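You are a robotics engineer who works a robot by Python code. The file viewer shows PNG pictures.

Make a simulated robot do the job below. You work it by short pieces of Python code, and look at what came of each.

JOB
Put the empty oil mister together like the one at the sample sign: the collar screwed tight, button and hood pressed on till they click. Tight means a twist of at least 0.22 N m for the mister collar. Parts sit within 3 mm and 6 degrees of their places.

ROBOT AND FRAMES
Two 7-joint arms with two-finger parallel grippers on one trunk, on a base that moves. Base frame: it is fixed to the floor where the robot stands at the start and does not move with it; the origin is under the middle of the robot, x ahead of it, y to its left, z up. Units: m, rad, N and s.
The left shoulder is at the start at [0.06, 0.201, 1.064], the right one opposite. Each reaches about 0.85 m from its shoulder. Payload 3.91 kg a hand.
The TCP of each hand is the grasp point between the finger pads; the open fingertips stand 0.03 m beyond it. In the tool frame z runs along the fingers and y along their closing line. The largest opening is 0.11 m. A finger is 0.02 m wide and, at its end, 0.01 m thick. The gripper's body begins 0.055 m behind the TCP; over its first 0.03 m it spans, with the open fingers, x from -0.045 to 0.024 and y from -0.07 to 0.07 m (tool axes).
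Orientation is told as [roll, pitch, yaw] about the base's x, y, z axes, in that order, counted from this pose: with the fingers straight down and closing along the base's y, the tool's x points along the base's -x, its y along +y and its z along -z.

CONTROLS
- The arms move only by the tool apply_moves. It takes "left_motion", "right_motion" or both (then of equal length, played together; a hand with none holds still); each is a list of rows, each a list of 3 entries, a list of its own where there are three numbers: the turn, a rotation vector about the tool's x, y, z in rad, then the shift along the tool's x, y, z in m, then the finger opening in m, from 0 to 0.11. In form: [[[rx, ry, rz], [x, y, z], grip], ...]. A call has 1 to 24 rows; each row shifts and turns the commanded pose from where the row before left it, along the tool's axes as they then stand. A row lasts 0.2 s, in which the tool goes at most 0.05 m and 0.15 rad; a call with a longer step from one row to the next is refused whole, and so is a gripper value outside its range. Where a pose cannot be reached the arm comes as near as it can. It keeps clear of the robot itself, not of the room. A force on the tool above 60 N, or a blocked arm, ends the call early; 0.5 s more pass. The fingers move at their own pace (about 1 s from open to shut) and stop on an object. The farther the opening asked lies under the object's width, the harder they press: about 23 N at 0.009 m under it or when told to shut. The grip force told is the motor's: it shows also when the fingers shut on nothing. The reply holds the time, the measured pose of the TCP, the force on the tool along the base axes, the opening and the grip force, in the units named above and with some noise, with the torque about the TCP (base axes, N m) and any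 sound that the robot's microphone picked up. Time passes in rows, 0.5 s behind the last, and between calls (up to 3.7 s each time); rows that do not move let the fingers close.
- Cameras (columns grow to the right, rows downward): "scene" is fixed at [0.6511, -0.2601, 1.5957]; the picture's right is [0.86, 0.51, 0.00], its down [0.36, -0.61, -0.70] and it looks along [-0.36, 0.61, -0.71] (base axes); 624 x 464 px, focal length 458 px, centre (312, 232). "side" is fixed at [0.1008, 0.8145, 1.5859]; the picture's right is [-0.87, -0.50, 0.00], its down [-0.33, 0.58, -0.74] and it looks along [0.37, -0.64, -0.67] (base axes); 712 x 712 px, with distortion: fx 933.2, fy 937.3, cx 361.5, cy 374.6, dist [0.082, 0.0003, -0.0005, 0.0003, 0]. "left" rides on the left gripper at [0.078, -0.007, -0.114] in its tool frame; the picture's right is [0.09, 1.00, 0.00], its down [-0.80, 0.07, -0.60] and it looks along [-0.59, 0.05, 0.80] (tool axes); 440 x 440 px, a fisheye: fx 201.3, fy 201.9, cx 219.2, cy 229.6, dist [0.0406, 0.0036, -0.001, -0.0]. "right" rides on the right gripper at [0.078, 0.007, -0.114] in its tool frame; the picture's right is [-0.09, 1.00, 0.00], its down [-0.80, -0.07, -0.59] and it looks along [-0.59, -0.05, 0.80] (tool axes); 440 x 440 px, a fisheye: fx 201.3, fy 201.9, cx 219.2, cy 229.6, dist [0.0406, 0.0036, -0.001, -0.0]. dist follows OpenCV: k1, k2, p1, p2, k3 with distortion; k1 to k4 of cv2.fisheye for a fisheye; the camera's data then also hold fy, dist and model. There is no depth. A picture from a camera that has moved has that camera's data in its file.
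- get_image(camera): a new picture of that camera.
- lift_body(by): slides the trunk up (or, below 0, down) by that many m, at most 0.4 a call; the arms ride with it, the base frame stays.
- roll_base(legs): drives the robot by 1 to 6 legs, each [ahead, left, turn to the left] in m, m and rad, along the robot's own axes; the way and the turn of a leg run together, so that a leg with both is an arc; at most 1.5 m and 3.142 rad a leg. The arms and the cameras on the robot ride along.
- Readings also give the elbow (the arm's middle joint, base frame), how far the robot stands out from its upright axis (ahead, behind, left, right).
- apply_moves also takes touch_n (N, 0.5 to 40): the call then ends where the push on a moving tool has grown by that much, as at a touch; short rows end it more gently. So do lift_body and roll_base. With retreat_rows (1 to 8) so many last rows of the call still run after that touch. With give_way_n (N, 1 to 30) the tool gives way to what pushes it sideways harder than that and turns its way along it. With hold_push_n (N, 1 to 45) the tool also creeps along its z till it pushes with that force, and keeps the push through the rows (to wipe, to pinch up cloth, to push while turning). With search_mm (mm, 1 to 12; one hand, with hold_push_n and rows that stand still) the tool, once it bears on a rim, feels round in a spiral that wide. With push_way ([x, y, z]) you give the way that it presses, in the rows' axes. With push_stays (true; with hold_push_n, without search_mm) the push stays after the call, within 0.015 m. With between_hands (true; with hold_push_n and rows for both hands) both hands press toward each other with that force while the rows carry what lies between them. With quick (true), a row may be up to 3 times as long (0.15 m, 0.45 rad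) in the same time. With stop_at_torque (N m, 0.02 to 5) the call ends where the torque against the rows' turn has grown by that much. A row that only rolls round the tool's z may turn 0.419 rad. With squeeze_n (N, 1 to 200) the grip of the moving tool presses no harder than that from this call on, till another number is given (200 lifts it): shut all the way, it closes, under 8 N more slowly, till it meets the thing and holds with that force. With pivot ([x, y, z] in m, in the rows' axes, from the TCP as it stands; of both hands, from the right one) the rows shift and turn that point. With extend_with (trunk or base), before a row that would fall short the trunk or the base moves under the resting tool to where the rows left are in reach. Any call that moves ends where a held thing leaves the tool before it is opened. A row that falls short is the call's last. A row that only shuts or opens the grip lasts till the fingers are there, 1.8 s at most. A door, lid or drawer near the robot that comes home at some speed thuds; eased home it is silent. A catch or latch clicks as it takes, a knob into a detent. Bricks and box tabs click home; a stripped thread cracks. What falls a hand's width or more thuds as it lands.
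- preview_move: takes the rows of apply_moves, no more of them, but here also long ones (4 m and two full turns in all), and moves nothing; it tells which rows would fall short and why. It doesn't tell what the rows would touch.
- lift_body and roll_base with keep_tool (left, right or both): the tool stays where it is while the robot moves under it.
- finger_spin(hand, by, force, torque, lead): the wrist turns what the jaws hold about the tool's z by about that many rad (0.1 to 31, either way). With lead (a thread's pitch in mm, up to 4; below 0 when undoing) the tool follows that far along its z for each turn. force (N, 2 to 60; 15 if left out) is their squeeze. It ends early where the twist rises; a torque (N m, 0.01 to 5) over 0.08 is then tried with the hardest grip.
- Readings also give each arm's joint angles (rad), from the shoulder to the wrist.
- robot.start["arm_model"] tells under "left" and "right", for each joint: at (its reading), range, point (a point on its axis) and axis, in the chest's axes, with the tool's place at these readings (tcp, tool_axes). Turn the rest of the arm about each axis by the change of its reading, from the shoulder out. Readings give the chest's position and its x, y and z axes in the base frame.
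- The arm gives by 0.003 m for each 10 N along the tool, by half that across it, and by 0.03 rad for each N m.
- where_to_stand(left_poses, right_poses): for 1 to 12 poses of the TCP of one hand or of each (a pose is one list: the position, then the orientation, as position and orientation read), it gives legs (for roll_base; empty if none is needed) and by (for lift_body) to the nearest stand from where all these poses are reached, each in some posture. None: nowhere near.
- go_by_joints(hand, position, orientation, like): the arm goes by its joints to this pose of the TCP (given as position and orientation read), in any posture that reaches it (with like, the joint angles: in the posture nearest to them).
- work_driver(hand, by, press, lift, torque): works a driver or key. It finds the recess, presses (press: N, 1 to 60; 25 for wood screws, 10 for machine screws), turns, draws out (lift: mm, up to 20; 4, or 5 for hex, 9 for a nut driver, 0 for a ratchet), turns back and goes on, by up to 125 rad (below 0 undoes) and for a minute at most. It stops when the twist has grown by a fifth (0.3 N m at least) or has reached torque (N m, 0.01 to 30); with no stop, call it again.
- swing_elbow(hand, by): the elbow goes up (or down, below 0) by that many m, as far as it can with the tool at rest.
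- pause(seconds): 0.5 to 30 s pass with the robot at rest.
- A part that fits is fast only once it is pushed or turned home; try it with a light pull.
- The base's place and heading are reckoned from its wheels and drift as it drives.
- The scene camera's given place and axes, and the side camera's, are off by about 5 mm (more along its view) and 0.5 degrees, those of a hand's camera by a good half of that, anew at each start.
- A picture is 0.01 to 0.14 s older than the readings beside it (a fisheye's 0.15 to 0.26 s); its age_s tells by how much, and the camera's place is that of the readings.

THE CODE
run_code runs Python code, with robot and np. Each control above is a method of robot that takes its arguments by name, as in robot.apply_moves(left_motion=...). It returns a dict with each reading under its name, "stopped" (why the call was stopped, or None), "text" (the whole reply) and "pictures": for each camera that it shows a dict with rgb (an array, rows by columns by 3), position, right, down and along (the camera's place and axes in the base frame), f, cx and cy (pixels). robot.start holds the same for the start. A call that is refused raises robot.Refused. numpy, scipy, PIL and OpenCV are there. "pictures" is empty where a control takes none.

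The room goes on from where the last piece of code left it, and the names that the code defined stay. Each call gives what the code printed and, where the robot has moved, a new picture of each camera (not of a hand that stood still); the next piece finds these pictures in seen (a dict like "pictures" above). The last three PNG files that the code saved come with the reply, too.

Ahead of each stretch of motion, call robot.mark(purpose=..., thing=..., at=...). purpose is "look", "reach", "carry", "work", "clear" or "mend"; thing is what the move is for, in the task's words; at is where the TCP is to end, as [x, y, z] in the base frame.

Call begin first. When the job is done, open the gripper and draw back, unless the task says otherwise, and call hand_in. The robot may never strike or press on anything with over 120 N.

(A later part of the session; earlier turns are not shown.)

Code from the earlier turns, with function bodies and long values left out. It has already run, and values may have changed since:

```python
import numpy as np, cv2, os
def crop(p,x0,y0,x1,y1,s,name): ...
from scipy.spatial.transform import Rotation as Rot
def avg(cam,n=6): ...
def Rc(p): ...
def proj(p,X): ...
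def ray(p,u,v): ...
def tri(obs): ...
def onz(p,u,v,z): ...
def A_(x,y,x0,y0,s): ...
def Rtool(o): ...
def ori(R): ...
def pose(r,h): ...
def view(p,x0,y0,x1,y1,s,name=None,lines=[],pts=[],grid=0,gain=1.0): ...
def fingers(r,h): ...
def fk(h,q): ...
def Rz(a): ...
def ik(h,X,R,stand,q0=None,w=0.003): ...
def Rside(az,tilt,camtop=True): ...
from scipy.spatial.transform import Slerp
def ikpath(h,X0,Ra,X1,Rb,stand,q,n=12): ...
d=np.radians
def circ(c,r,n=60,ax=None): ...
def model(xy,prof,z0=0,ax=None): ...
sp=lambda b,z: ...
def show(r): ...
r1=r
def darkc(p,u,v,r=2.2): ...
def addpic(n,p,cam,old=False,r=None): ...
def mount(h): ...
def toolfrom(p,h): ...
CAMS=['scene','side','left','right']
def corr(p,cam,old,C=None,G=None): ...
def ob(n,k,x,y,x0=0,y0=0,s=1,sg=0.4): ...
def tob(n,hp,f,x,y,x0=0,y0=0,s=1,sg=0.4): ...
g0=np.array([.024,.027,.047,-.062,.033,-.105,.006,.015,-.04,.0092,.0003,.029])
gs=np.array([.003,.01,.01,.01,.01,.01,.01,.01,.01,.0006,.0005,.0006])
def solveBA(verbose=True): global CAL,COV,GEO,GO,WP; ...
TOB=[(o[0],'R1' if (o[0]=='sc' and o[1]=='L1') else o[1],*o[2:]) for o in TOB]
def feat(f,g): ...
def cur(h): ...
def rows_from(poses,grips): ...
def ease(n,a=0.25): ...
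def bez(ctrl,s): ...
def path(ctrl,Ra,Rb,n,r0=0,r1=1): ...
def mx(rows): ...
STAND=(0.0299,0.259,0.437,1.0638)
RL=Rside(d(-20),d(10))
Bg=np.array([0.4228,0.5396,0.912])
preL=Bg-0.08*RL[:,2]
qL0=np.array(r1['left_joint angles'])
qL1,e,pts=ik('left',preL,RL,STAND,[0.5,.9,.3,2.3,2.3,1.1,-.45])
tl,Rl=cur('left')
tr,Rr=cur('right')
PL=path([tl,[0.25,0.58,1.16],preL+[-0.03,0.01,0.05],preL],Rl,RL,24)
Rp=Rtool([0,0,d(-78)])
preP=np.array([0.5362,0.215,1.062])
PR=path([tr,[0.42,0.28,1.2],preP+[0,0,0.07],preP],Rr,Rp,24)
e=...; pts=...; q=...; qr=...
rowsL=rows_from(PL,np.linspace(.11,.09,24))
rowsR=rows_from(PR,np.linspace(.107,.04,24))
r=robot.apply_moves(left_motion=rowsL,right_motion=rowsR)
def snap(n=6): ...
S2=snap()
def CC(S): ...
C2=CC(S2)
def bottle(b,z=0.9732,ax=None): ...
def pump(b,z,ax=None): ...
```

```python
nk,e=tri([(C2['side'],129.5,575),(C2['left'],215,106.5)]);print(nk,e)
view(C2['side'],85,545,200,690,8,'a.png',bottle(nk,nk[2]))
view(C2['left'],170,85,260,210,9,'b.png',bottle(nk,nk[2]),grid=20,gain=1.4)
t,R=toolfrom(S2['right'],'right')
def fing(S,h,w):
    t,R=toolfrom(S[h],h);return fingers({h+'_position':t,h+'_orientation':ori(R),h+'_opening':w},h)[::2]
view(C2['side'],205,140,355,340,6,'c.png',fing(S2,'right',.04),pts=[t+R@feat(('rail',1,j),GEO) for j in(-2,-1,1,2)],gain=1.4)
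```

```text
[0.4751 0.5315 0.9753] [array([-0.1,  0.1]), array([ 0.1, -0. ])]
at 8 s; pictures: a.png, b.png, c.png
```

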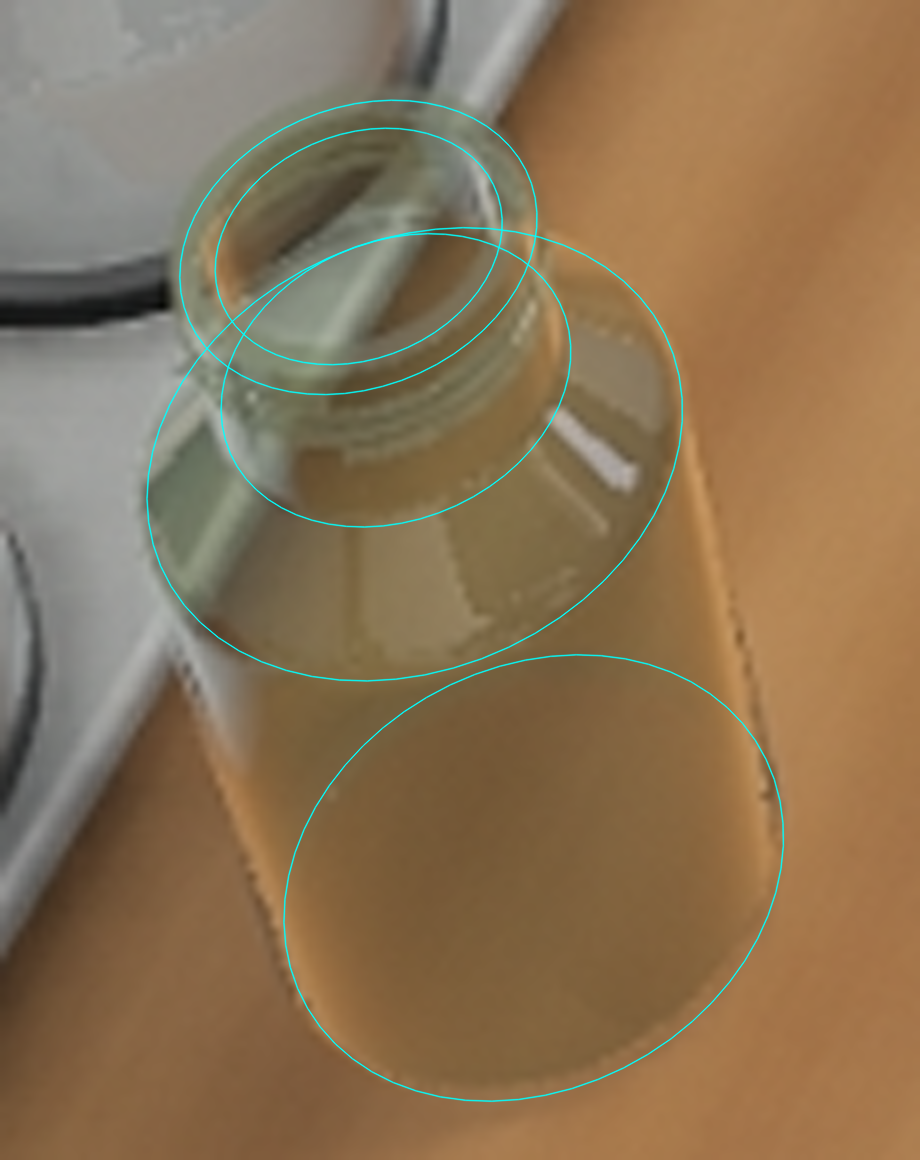

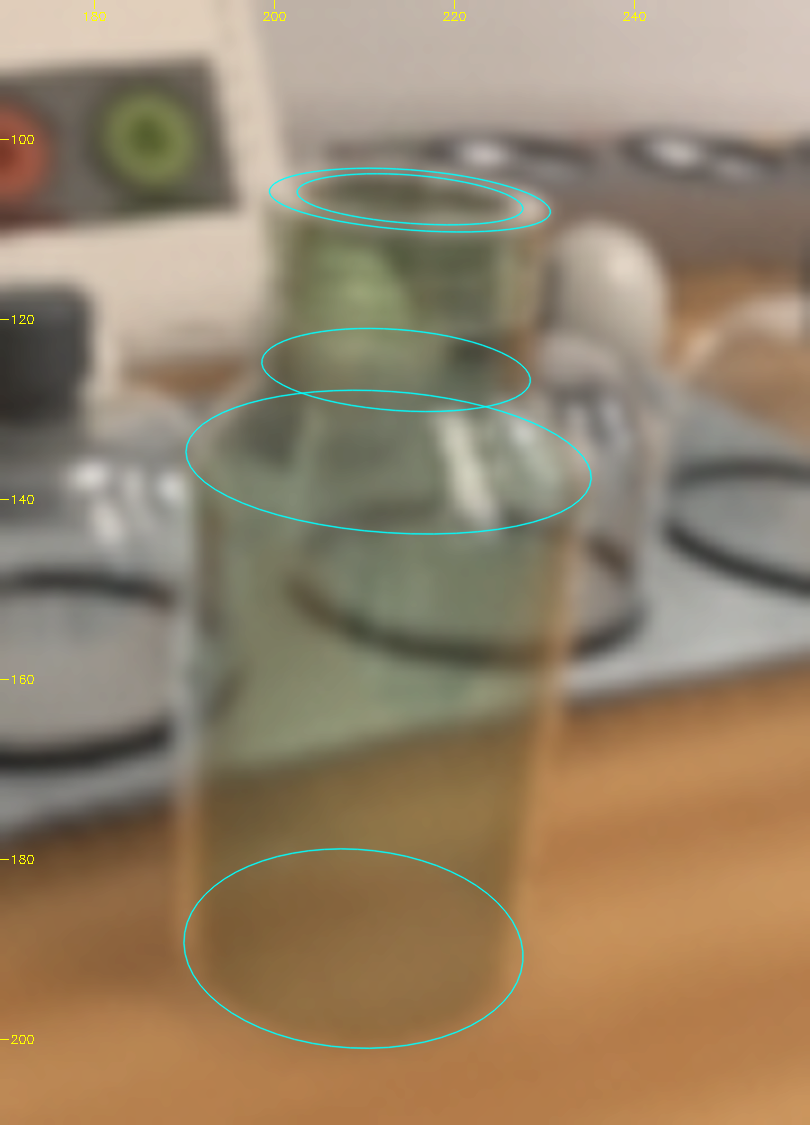

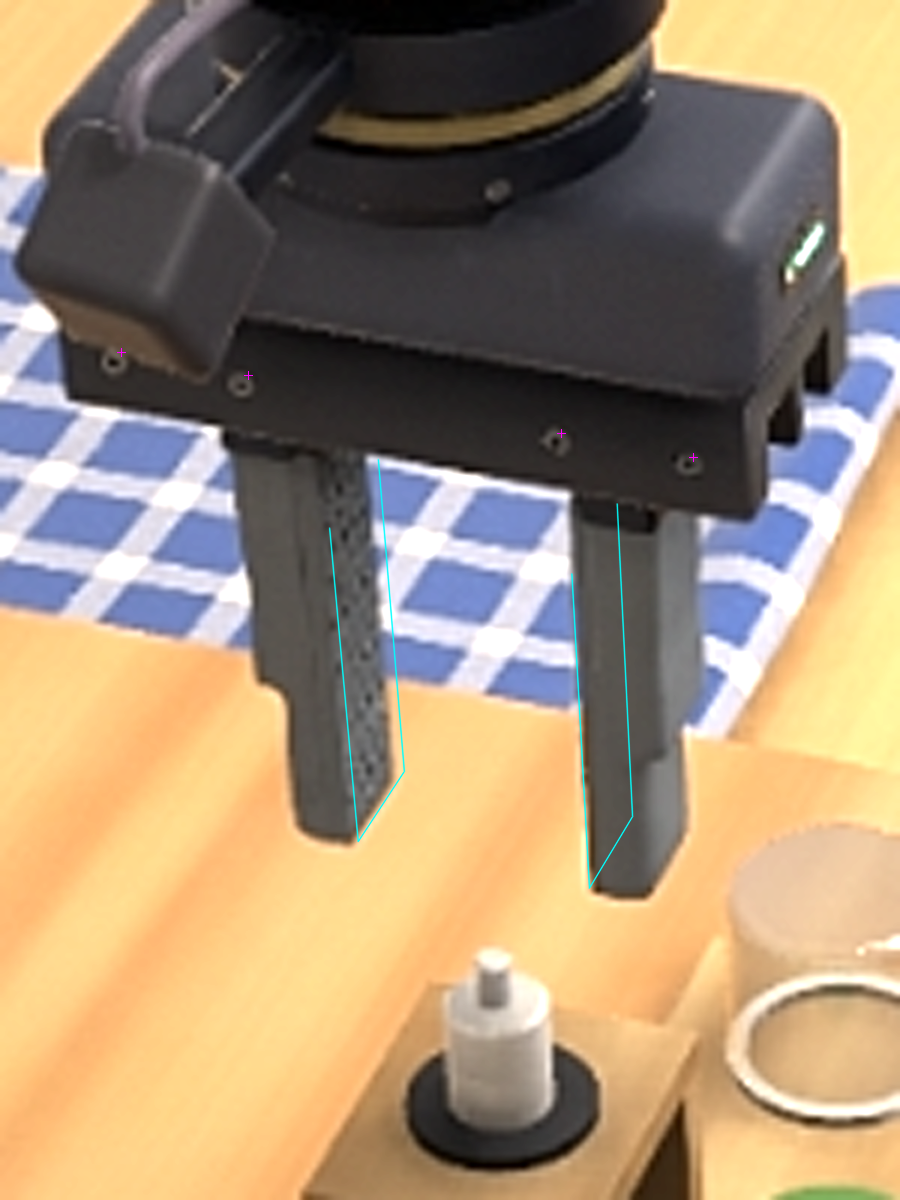

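```python
addpic('L2',S2['left'],'left');addpic('R2',S2['right'],'right')
for k,q in {'stem':(648,703),'flange':(647,614),'button':(398,562),'hoodb':(659,1006),'tray2':(309,329),'st1':(463,444),'st2':(801,407),'st3':(511,799),'collar':(513,772)}.items(): ob('R2',k,*q,130,90,7,.7 if k=='collar' else .4)
for j,q in zip((2,1,-1,-2),[(113,362),(241,384),(554,440),(688,463)]): tob('sd','R2',('rail',1,j),*q,205,140,6,.3)
ob('sd','neck2',355,241,85,545,8);ob('L2','neck2',410,201,170,85,9,.5);ob('L2','eggc',838,259,120,100,5,.8)
tob('R2','R2',('tip',1,-1,.02),448,735,130,90,7,.7);tob('R2','R2',('tip',1,1,.02),812,708,130,90,7,.7)
solveBA()
C2=CC(S2)
for q in[(42,637),(97,548),(144,474)]:print(onz(C2['side'],*q,0.868),onz(C2['side'],q[0]+46,q[1],0.868))
print([cur('right')[0] for i in range(3)])
```

```text
rms 0.612920664994152
scene [ 0.002   0.0012  0.0063 -0.0038 -0.0099 -0.0039] [0.0016 0.0013 0.0013 0.0018 0.0023 0.0015]
side [ 0.0005 -0.0025  0.0084 -0.007  -0.0008  0.0052] [0.001  0.0009 0.0015 0.001  0.0014 0.0015]
left [ 0.0004 -0.0022 -0.0006 -0.0042 -0.0003 -0.0022] [0.0001 0.0004 0.0006 0.0017 0.0013 0.0013]
right [-0.0005 -0.0008 -0.0005 -0.0008 -0.0043 -0.0025] [0.0001 0.0004 0.0006 0.0011 0.0011 0.0012]
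odo [0.001  0.007  0.0024] [0.0005 0.0008 0.0019]
geo [ 0.0229  0.025   0.0456 -0.064   0.0318 -0.1055  0.0054  0.0165 -0.0492  0.0094 -0.004   0.0289]
button [0.4862 0.1851 0.8851] [0.0005 0.0006 0.001 ]
collar [0.5152 0.1422 0.8962] [0.0006 0.0007 0.001 ]
eggc [0.5704 0.333  0.867 ] [0.0011 0.001  0.0013]
flange [0.5363 0.2137 0.9746] [0.0004 0.0005 0.0009]
hoodb [0.5609 0.061  0.8689] [0.0006 0.0007 0.0011]
hoodt [0.561  0.0608 0.9082] [0.0006 0.0007 0.001 ]
neck [0.4235 0.5391 0.9729] [0.0007 0.0006 0.0011]
neck2 [0.4768 0.5306 0.9746] [0.001  0.0007 0.0009]
st1 [0.5058 0.2365 0.9716] [0.0004 0.0005 0.0009]
st2 [0.5538 0.2477 0.9719] [0.0005 0.0005 0.0009]
st3 [0.519 0.178 0.971] [0.0006 0.0006 0.001 ]
st4 [0.5672 0.1895 0.9715] [0.0007 0.0008 0.0011]
stem [0.5359 0.2135 1.0051] [0.0004 0.0005 0.0009]
tray1 [0.5085 0.0192 0.8663] [0.0007 0.0008 0.0011]
tray2 [0.4612 0.2311 0.8665] [0.0005 0.0005 0.001 ]
big ('R1', 'stem', 95.41666666666666) [-2.8  2.1]
big ('R1', 'st3', 88.91666666666666) [-2.2 -0.4]
[0.5652 0.5655 0.868 ] [0.5309 0.5468 0.868 ]
[0.5877 0.4722 0.868 ] [0.5504 0.4514 0.868 ]
[0.6085 0.3797 0.868 ] [0.5682 0.3572 0.868 ]
[array([0.5345, 0.2137, 1.0613]), array([0.5345, 0.2137, 1.0613]), array([0.5345, 0.2137, 1.0613])]
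at 8 s; pictures: none, as the robot has not moved
```

```python
def brief(r,hs=('left','right')):
    print('t',r['t'],'stopped:',r['stopped'])
    for l in r['text'].split('\n'):
        if not any(l.startswith(x) for x in('t:','left_','right_','trunk','robot x','stands','chest')): print('  >',l)
    for h in hs:
        t,R=cur(h);print(h,'cam',t,ori(R),'read',r[h+'_position'],r[h+'_orientation'],'F',r[h+'_force'],'M',r[h+'_moment'],'open',r[h+'_opening'],'grip',r[h+'_grasp_force'])
Bg=np.array([0.4766,0.5307,0.912]);gL=Bg-0.008*RL[:,2];gP=np.array([0.5361,0.2136,1.009])
tl,Rl=cur('left');tr,Rr=cur('right')
n=9
PL=path([tl,gL-0.07*RL[:,2],gL-0.04*RL[:,2],gL],Rl,RL,n);PR=path([tr,gP+[0,0,.035],gP],Rr,Rp,n)
robot.mark(purpose='reach',thing='mister pump (right hand) and bottle (left hand)',at=gP.tolist())
r=robot.apply_moves(left_motion=rows_from(PL,[.074]*n),right_motion=rows_from(PR,[.034]*n));brief(r)
S3=snap();C3=CC(S3)
view(C3['left'],130,100,320,280,5,'a.png',bottle(WP['neck2'],.9746),grid=20,gain=1.4)
view(C3['right'],170,160,280,260,9,'b.png',pump(WP['flange'],.9746),grid=20,gain=1.3)
view(C3['side'],240,250,340,350,9,'c.png',fing(S3,'right',.034),gain=1.3)
```

```text
t 10.7 stopped: None
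  > left joints allow a turn about the tool's z of: [3.84, -4.538]
  > right joints allow a turn about the tool's z of: [2.269, -5.061]
left cam [0.4694 0.5327 0.9148] [0.0029 1.4018 2.7925] read [0.4676, 0.5309, 0.9158] [0.008, 1.402, 2.795] F [0.5, -0.1, -0.2] M [0.03, 0.0, -0.01] open 0.0736 grip 0.0
right cam [0.538  0.2133 1.007 ] [-0.0019  0.0007 -1.3603] read [0.5382, 0.214, 1.0077] [-0.003, 0.001, -1.359] F [0.7, 0.0, 0.8] M [0.01, 0.0, 0.0] open 0.0343 grip 0.0
at 11 s; pictures: scene, right, left, side, a.png, b.png, c.png
```

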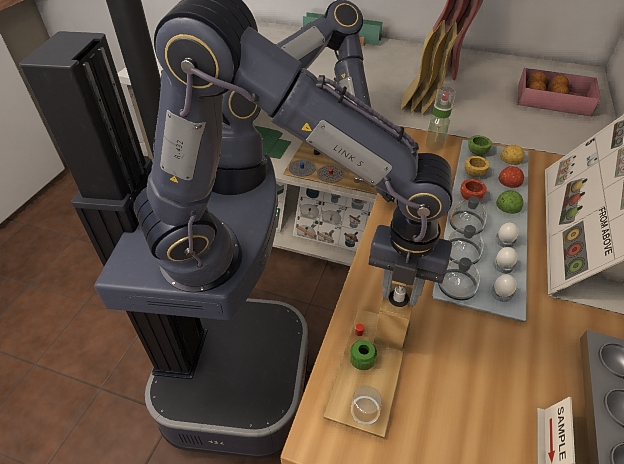

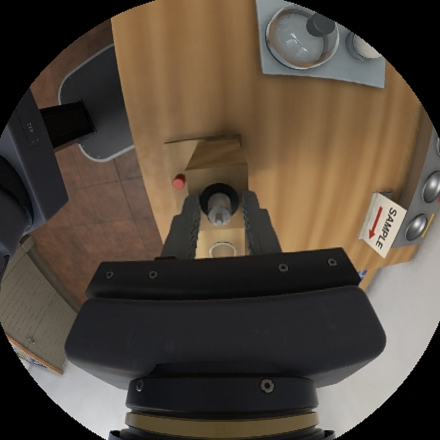

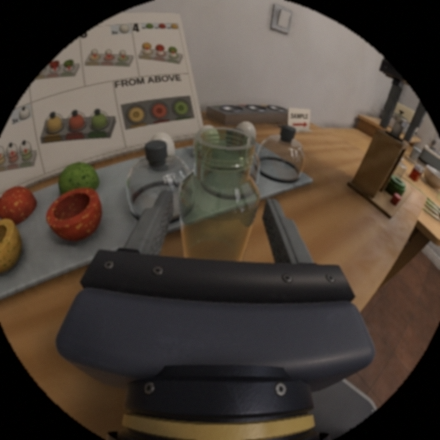

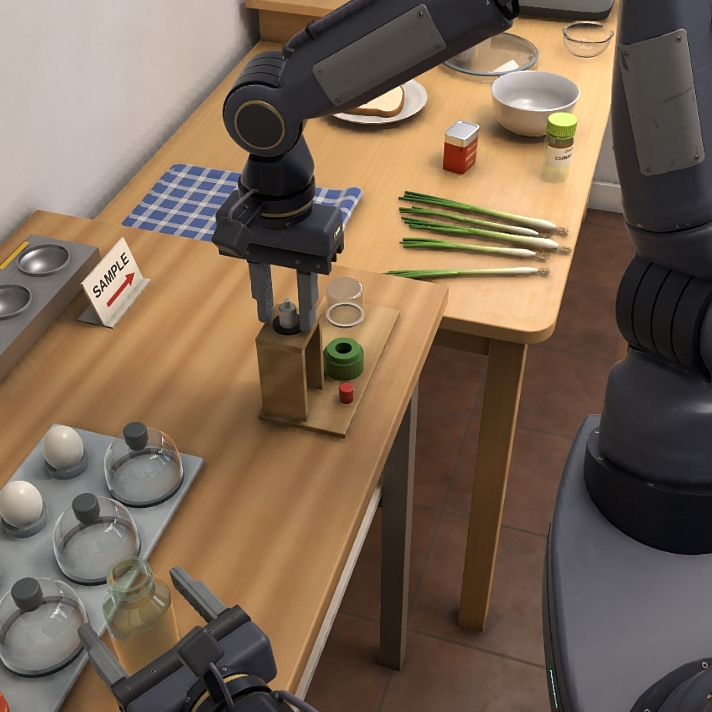

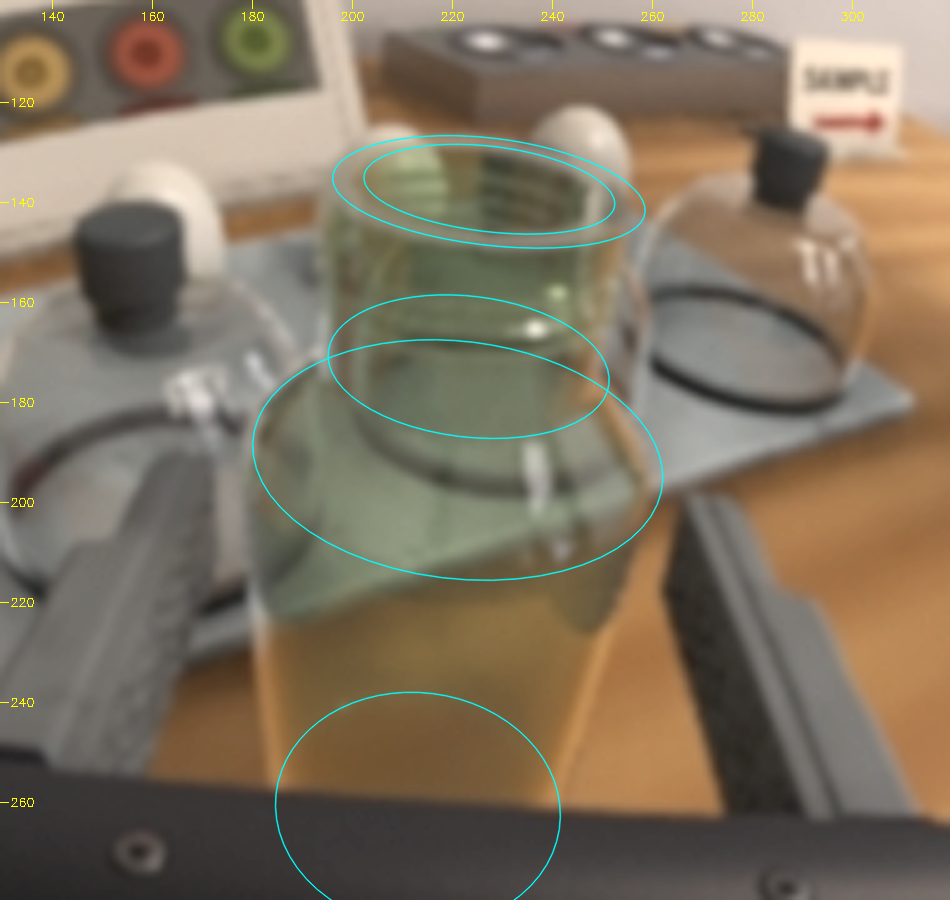

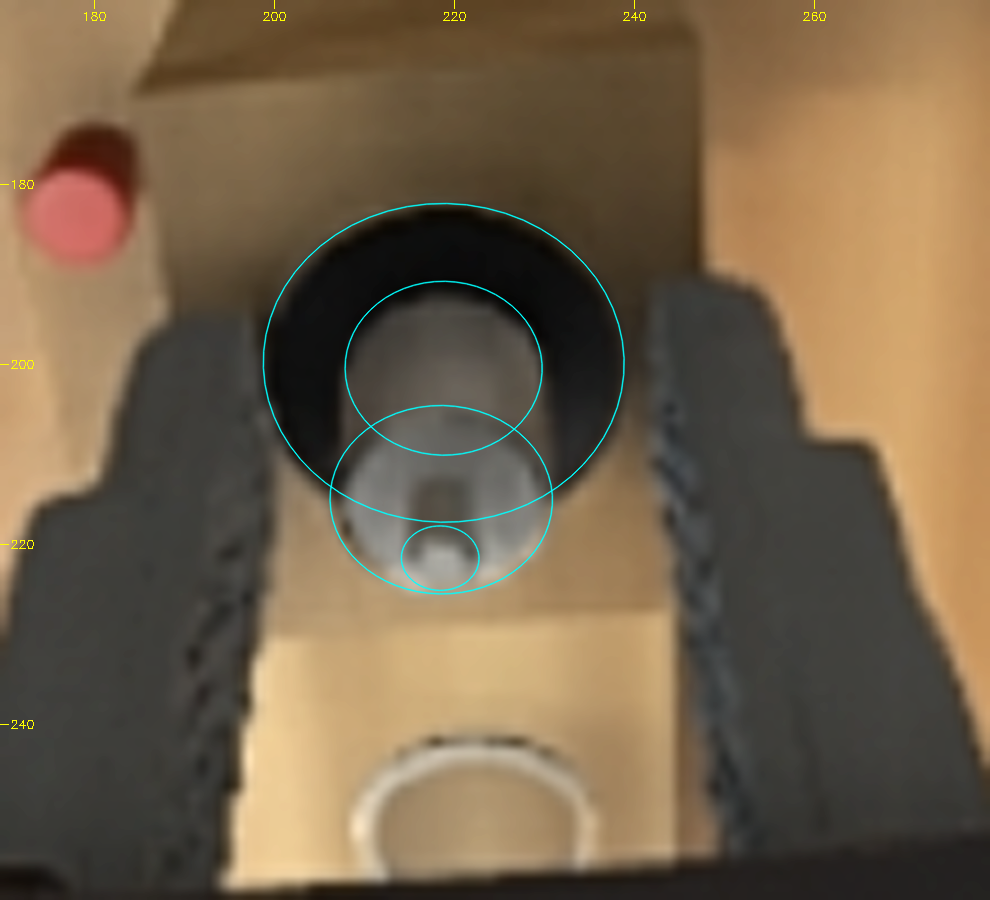

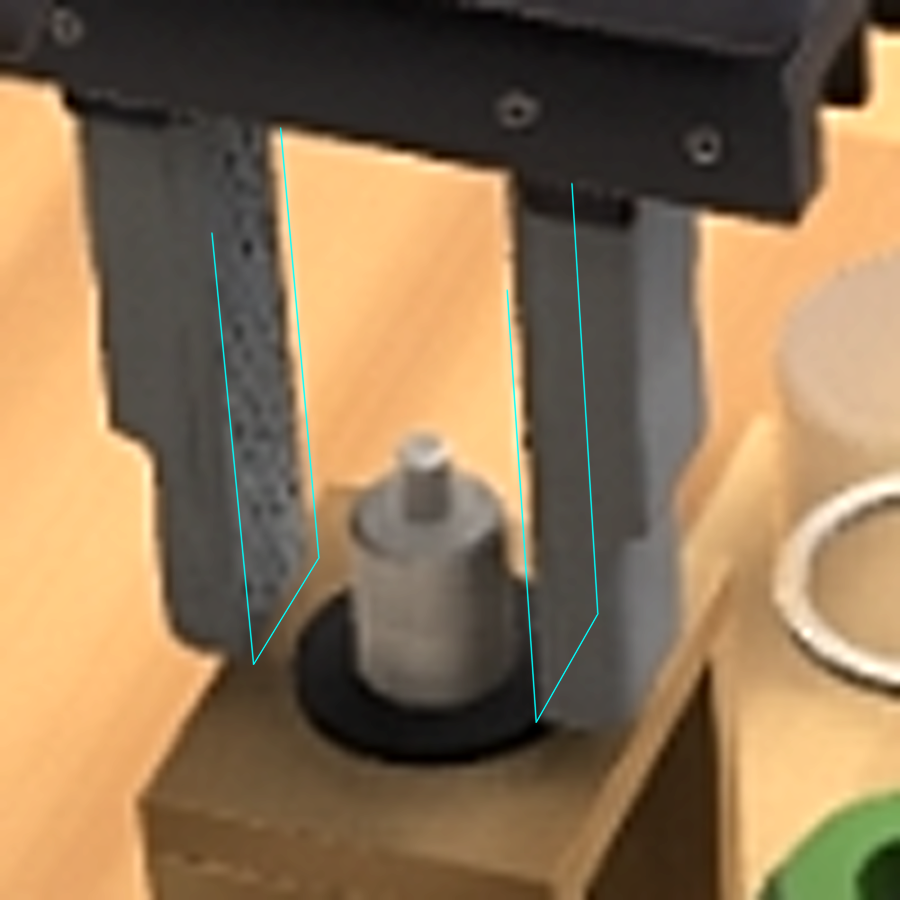

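```python
Z3=[0,0,0]
r=robot.apply_moves(left_motion=[[Z3,[0,-.001,0],0.06],[Z3,Z3,0.0]],right_motion=[[Z3,[0,-.0015,-.001],.024],[Z3,Z3,0.0]]);brief(r)
S4=snap();C4=CC(S4)
if r['right_opening']>0.012 and r['left_opening']>0.045:
    tr,Rr=cur('right');n=9
    top=tr+[0,0,0.118]
    robot.mark(purpose='carry',thing='mister pump',at=top.tolist())
    r=robot.apply_moves(right_motion=rows_from(path([tr,top],Rr,Rr,n),[0]*n));brief(r)
    S5=snap();C5=CC(S5)
    t,R=toolfrom(S5['right'],'right');t4,R4=toolfrom(S4['right'],'right')
    pin=R4.T@(WP['flange']-t4);print(pin)
    fl=t+R@pin
    view(C5['side'],220,150,340,350,6,'a.png',pump(fl,fl[2])+[np.array([fl,fl-[0,0,.1]])],gain=1.2)
    view(C5['scene'],370,220,440,320,10,'b.png',pump(fl,fl[2])+[np.array([fl,fl-[0,0,.1]])],gain=1.2)
    view(C5['left'],160,100,290,280,6,'c.png',bottle(WP['neck2'],.9746),grid=20,gain=1.4)
```

```text
t 12.1 stopped: None
  > left joints allow a turn about the tool's z of: [3.84, -4.538]
  > right joints allow a turn about the tool's z of: [2.269, -5.061]
left cam [0.4694 0.5333 0.9167] [0.0272 1.399  2.8161] read [0.4684, 0.5314, 0.916] [0.017, 1.399, 2.809] F [0.0, -0.6, -0.1] M [0.01, -0.03, 0.04] open 0.0528 grip 23.4
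right cam [0.5377 0.2129 1.0083] [-0.0021  0.0004 -1.3622] read [0.5352, 0.2132, 1.0096] [-0.006, 0.002, -1.358] F [1.0, -0.5, 0.2] M [-0.01, -0.01, 0.05] open 0.0167 grip 23.3
t 14.3 stopped: None
  > right joints allow a turn about the tool's z of: [2.269, -4.887]
left cam [0.4694 0.5333 0.9168] [0.026  1.399  2.8151] read [0.4684, 0.5314, 0.916] [0.017, 1.398, 2.806] F [0.3, -0.3, -0.6] M [-0.01, 0.0, -0.01] open 0.0528 grip 23.3
right cam [0.5354 0.2135 1.1297] [-0.0023  0.0007 -1.3595] read [0.5332, 0.2129, 1.1301] [-0.006, 0.002, -1.358] F [-0.4, 0.1, -0.1] M [-0.02, 0.03, -0.01] open 0.0167 grip 23.2
[ 0.0011 -0.0012  0.0336]
at 14 s; pictures: scene, right, left, side, a.png, b.png, c.png
```

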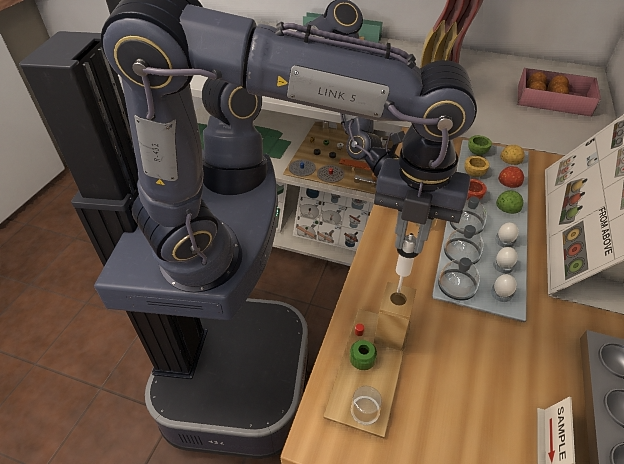

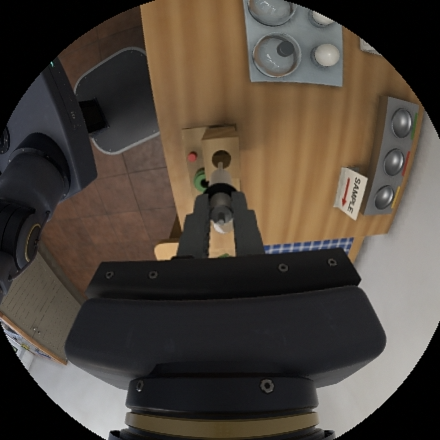

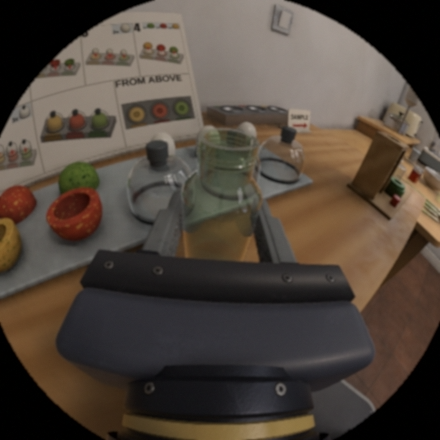

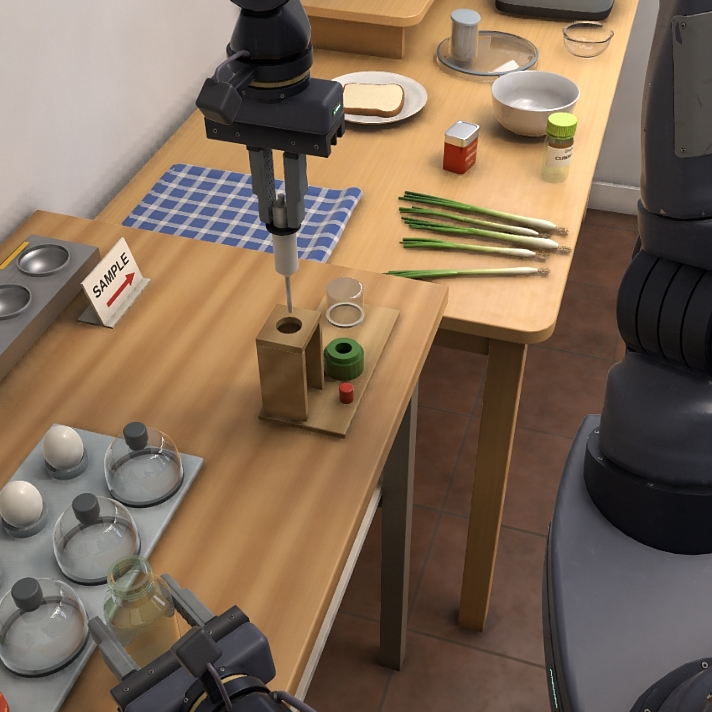

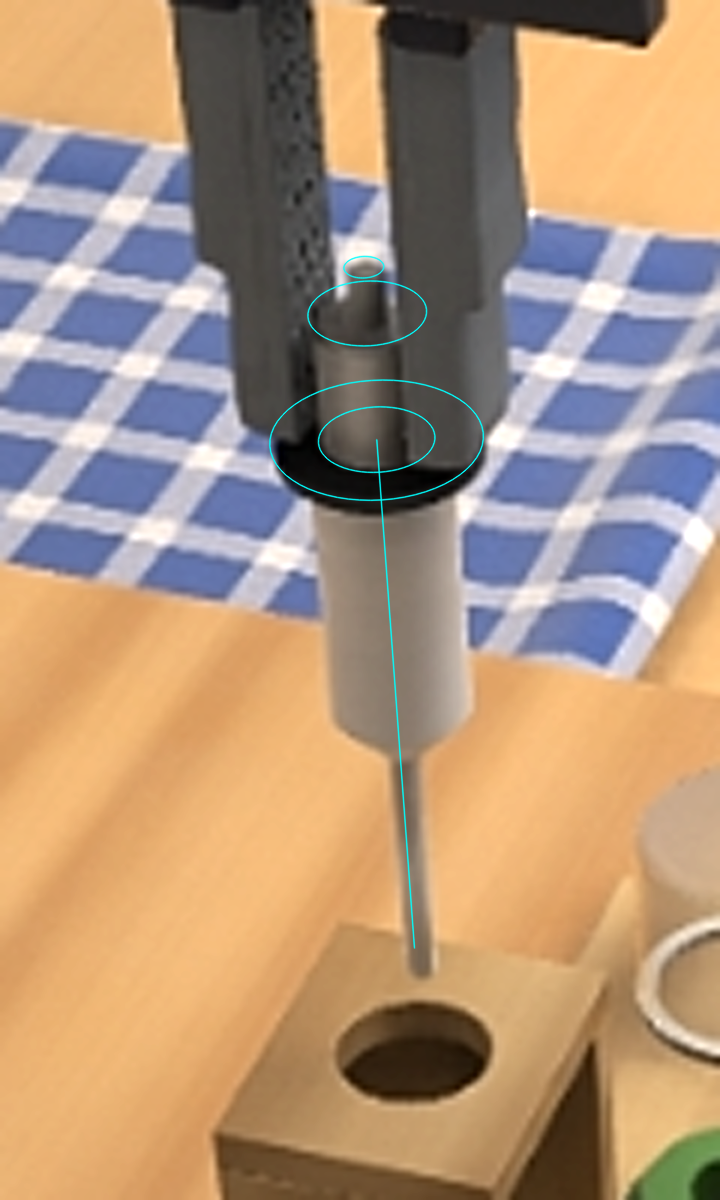

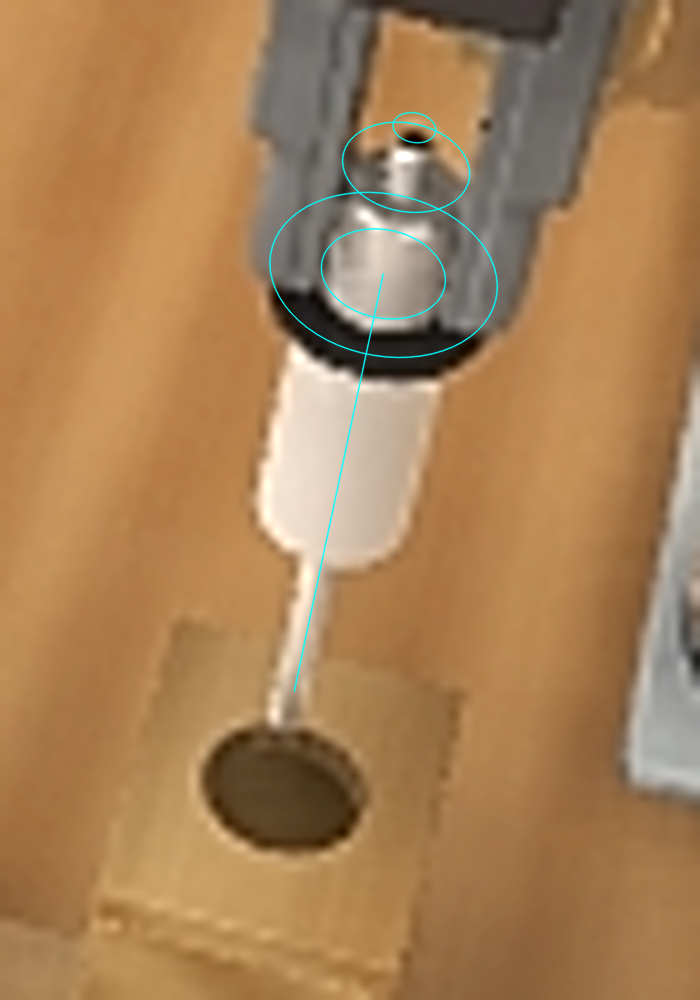

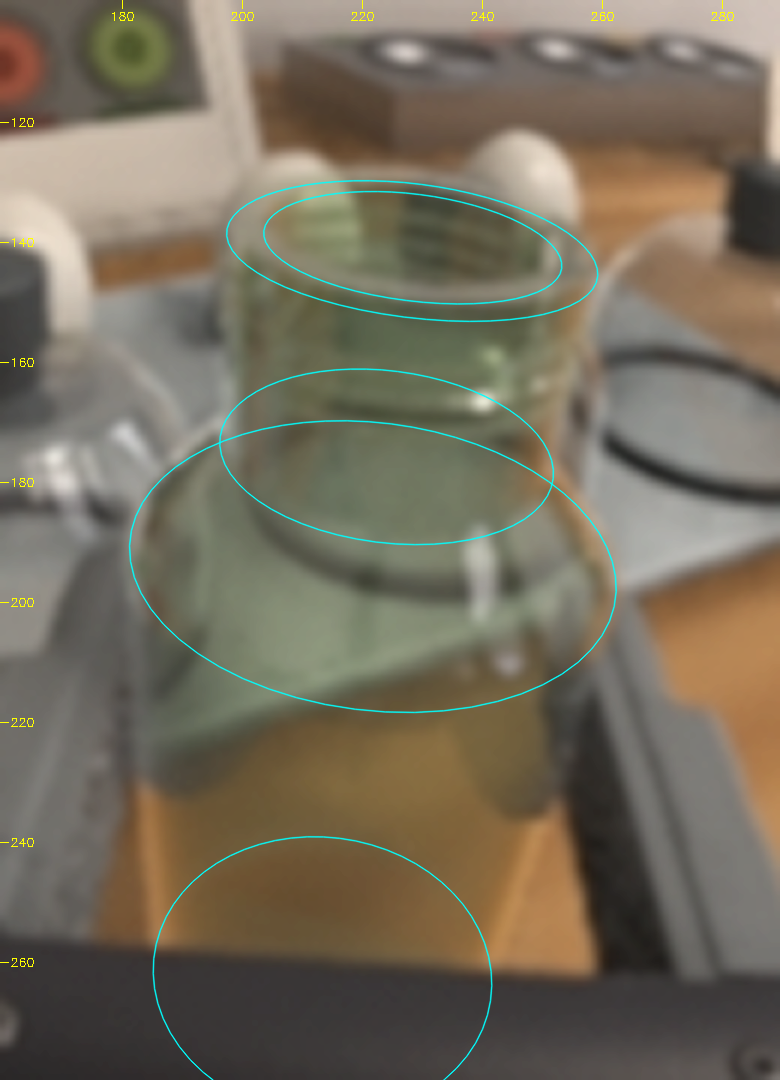

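```python
def rpath(wps,rad,n,a=0.25):
    w=[np.array(x,float) for x in wps];out=[w[0]]
    for i in range(1,len(w)-1):
        rr=rad[i-1] if hasattr(rad,'__len__') else rad
        ra,rb=(rr if hasattr(rr,'__len__') else (rr,rr))
        A=w[i]+(w[i-1]-w[i])/np.linalg.norm(w[i-1]-w[i])*ra;B_=w[i]+(w[i+1]-w[i])/np.linalg.norm(w[i+1]-w[i])*rb
        for u in np.linspace(0,1,20): out.append((1-u)**2*A+2*u*(1-u)*w[i]+u*u*B_)
    out.append(w[-1]);o=np.array(out);Lh=np.r_[0,np.cumsum(np.linalg.norm(np.diff(o,axis=0),axis=1)+1e-9)]
    s=ease(n,a);return np.array([np.interp(s*Lh[-1],Lh,o[:,i]) for i in range(3)]).T,s
CMD={'right':(np.array([0.5360,0.2134,1.1277]),Rtool([-0.002,0.0005,-1.3607]))}
def plan(h,wps,Rb,n,grip,rad=0.02,r0=0,r1=1):
    t0,Ra=CMD[h];Rb=Ra if Rb is None else Rb
    Pp,s=rpath([t0]+list(wps),rad,n);sl=Slerp([0,1],Rot.from_matrix([Ra,Rb]))
    poses=[(p,sl(np.clip((x-r0)/(r1-r0),0,1)).as_matrix()) for p,x in zip(Pp,s)]
    return poses,rows_from(poses,grip if hasattr(grip,'__len__') else [grip]*n)
LOG=[]
def go(h,wps,Rb,n,grip,rad=0.02,r0=0,r1=1,**kw):
    poses,rows=plan(h,wps,Rb,n,grip,rad,r0,r1)
    r=robot.apply_moves(**{h+'_motion':rows},**kw);CMD[h]=poses[-1];brief(r)
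    t,R=cur(h);print('cmd',CMD[h][0],'meas-cmd',t-CMD[h][0],Rot.from_matrix(R@CMD[h][1].T).as_rotvec());return r
NK=np.array([0.4768,0.5310,0.9750])
end=np.array([NK[0],NK[1]-.0005,1.066])
print(robot.preview_move(right_motion=plan('right',[[0.53,0.245,1.14],[end[0],end[1],1.14],end],Rp,17,0,[.02,(.05,.02)])[1])['text'])
robot.mark(purpose='carry',thing='mister pump',at=end.tolist())
r=go('right',[[0.53,0.245,1.14],[end[0],end[1],1.14],end],Rp,19,0,[.02,(.05,.02)])
S6=snap();C6=CC(S6)
fl=CMD['right'][0]+Rp@[0.0005,0,.0345]
def pumplow(b,z): return model(b,[(-.003,.0165),(-.048,.012)],z)+[np.array([[b[0],b[1],z],[b[0],b[1],z-.104]])]
view(C6['left'],160,20,300,200,6,'a.png',bottle(NK,NK[2])[:2]+pumplow(fl,fl[2]),grid=20,gain=1.4)
view(C6['right'],180,140,270,240,9,'b.png',bottle(NK,NK[2])[:2]+pumplow(fl,fl[2]),grid=20,gain=1.4)
view(C6['side'],70,490,190,630,8,'c.png',bottle(NK,NK[2])[:2]+pumplow(fl,fl[2]),grid=20,gain=1.2)
```

```text
every row is in reach
t 18.5 stopped: None
  > right joints allow a turn about the tool's z of: [0.873, -5.76]
left cam [0.4686 0.5343 0.9166] [0.0265 1.3972 2.8163] read [0.4685, 0.5343, 0.9147] [0.022, 1.399, 2.809] F [-1.1, -0.5, 0.2] M [0.0, -0.02, 0.04] open 0.0528 grip 22.8
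right cam [0.4735 0.5322 1.0688] [-0.0032  0.0015 -1.3616] read [0.4731, 0.5308, 1.0689] [-0.006, 0.002, -1.358] F [0.2, 0.6, -0.1] M [0.03, -0.02, -0.04] open 0.0167 grip 23.2
cmd [0.4768 0.5305 1.066 ] meas-cmd [-0.0033  0.0017  0.0028] [ 0.0008  0.0034 -0.0002]
at 18 s; pictures: scene, right, side, a.png, b.png, c.png
```

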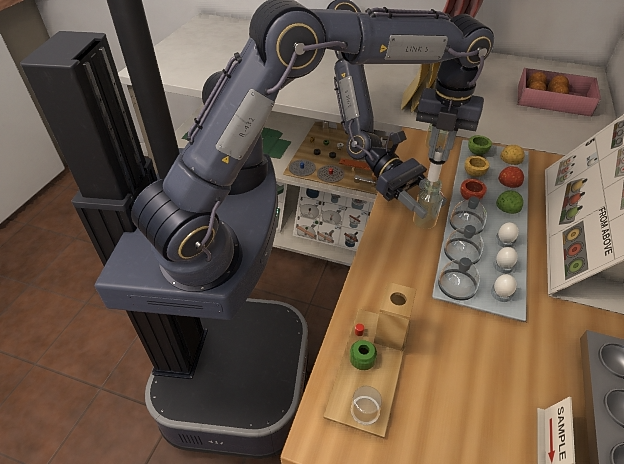

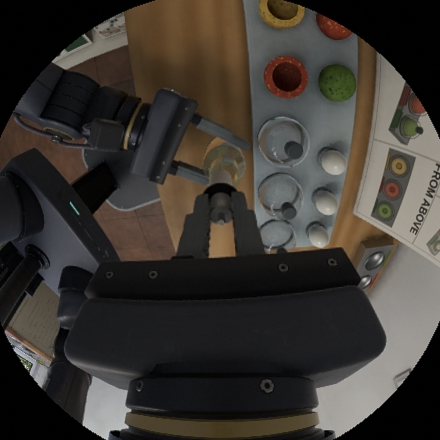

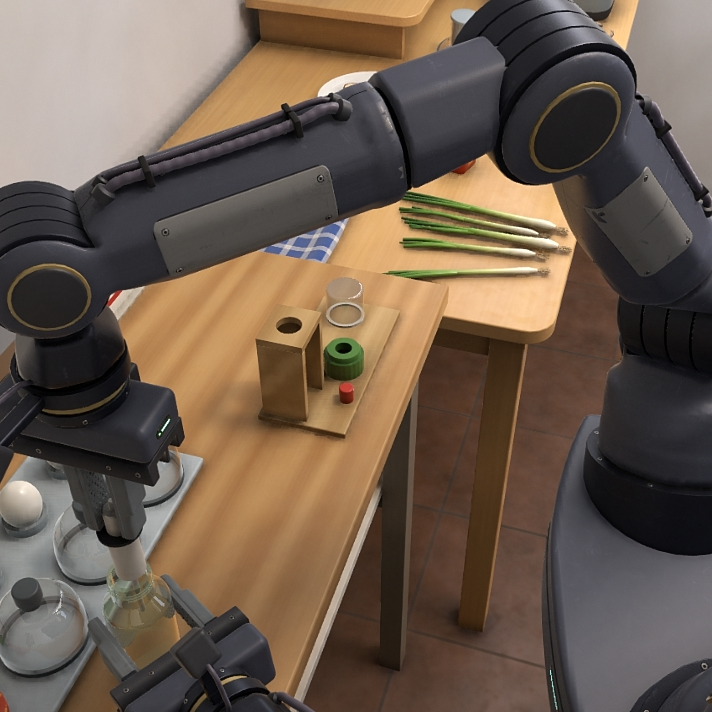

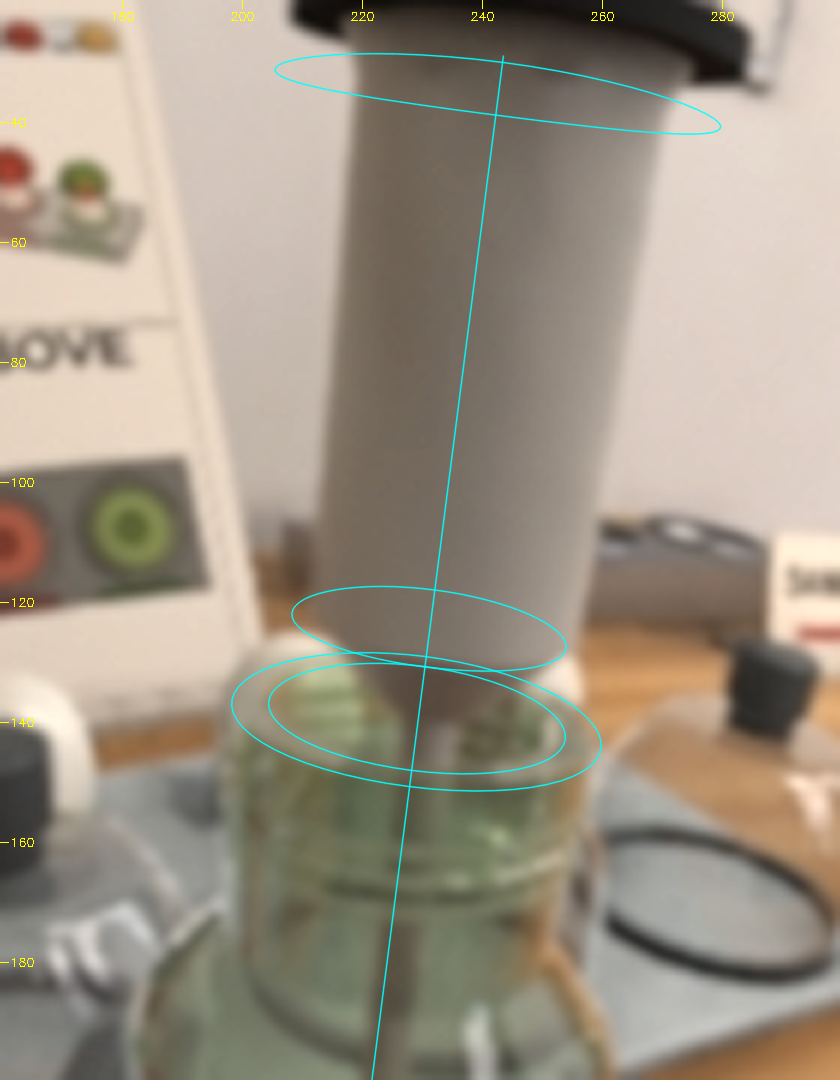

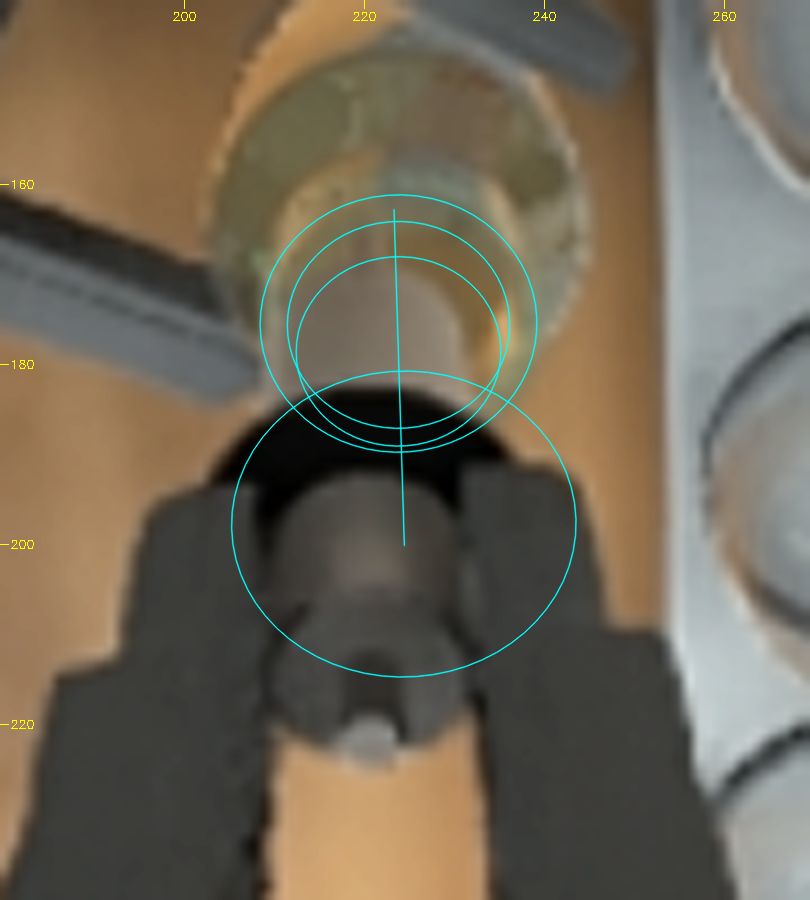

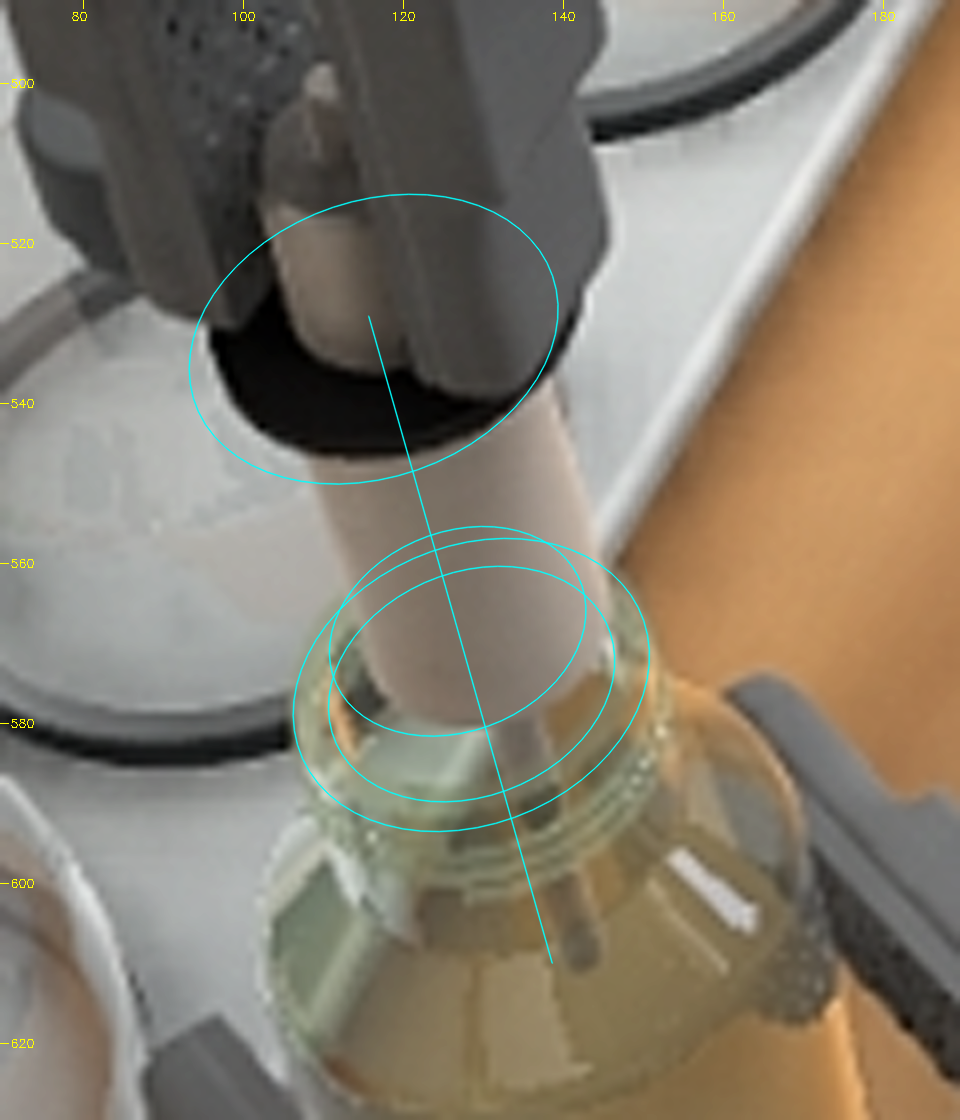

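```python
c=CMD['right'][0]+[.0033,.001,0]
robot.mark(purpose='carry',thing='mister pump',at=[0.4768,0.531,1.012])
r=go('right',[c+[0,0,-.003],c+[0,0,-.058]],Rp,12,0,[.002],touch_n=4)
S7=snap();C7=CC(S7)
view(C7['left'],160,40,300,220,6,'a.png',grid=20,gain=1.4)
view(C7['side'],80,510,200,650,8,'c.png',grid=20,gain=1.2)
```

```text
t 21.8 stopped: stopped in row 12 (right hand): the force on the tool changed by as much as was asked; the commanded pose now lies on the row's line, as far along as the tool got
  > right joints allow a turn about the tool's z of: [1.047, -5.76]
  > stopped in row 12 (right hand): the force on the tool changed by as much as was asked; the commanded pose now lies on the row's line, as far along as the tool got
left cam [0.4686 0.5338 0.9159] [0.0568 1.3977 2.8462] read [0.4688, 0.5346, 0.9148] [0.054, 1.399, 2.842] F [-0.1, 0.6, -0.2] M [0.04, 0.05, 0.02] open 0.0528 grip 22.9
right cam [0.4789 0.5322 1.0103] [-0.004   0.0008 -1.3616] read [0.4779, 0.5328, 1.0103] [-0.006, 0.001, -1.358] F [-0.5, -0.7, 0.4] M [-0.04, 0.02, -0.01] open 0.0167 grip 23.3
cmd [0.4801 0.5315 1.008 ] meas-cmd [-0.0012  0.0007  0.0023] [-0.      0.004  -0.0003]
at 22 s; pictures: scene, right, side, a.png, c.png
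```

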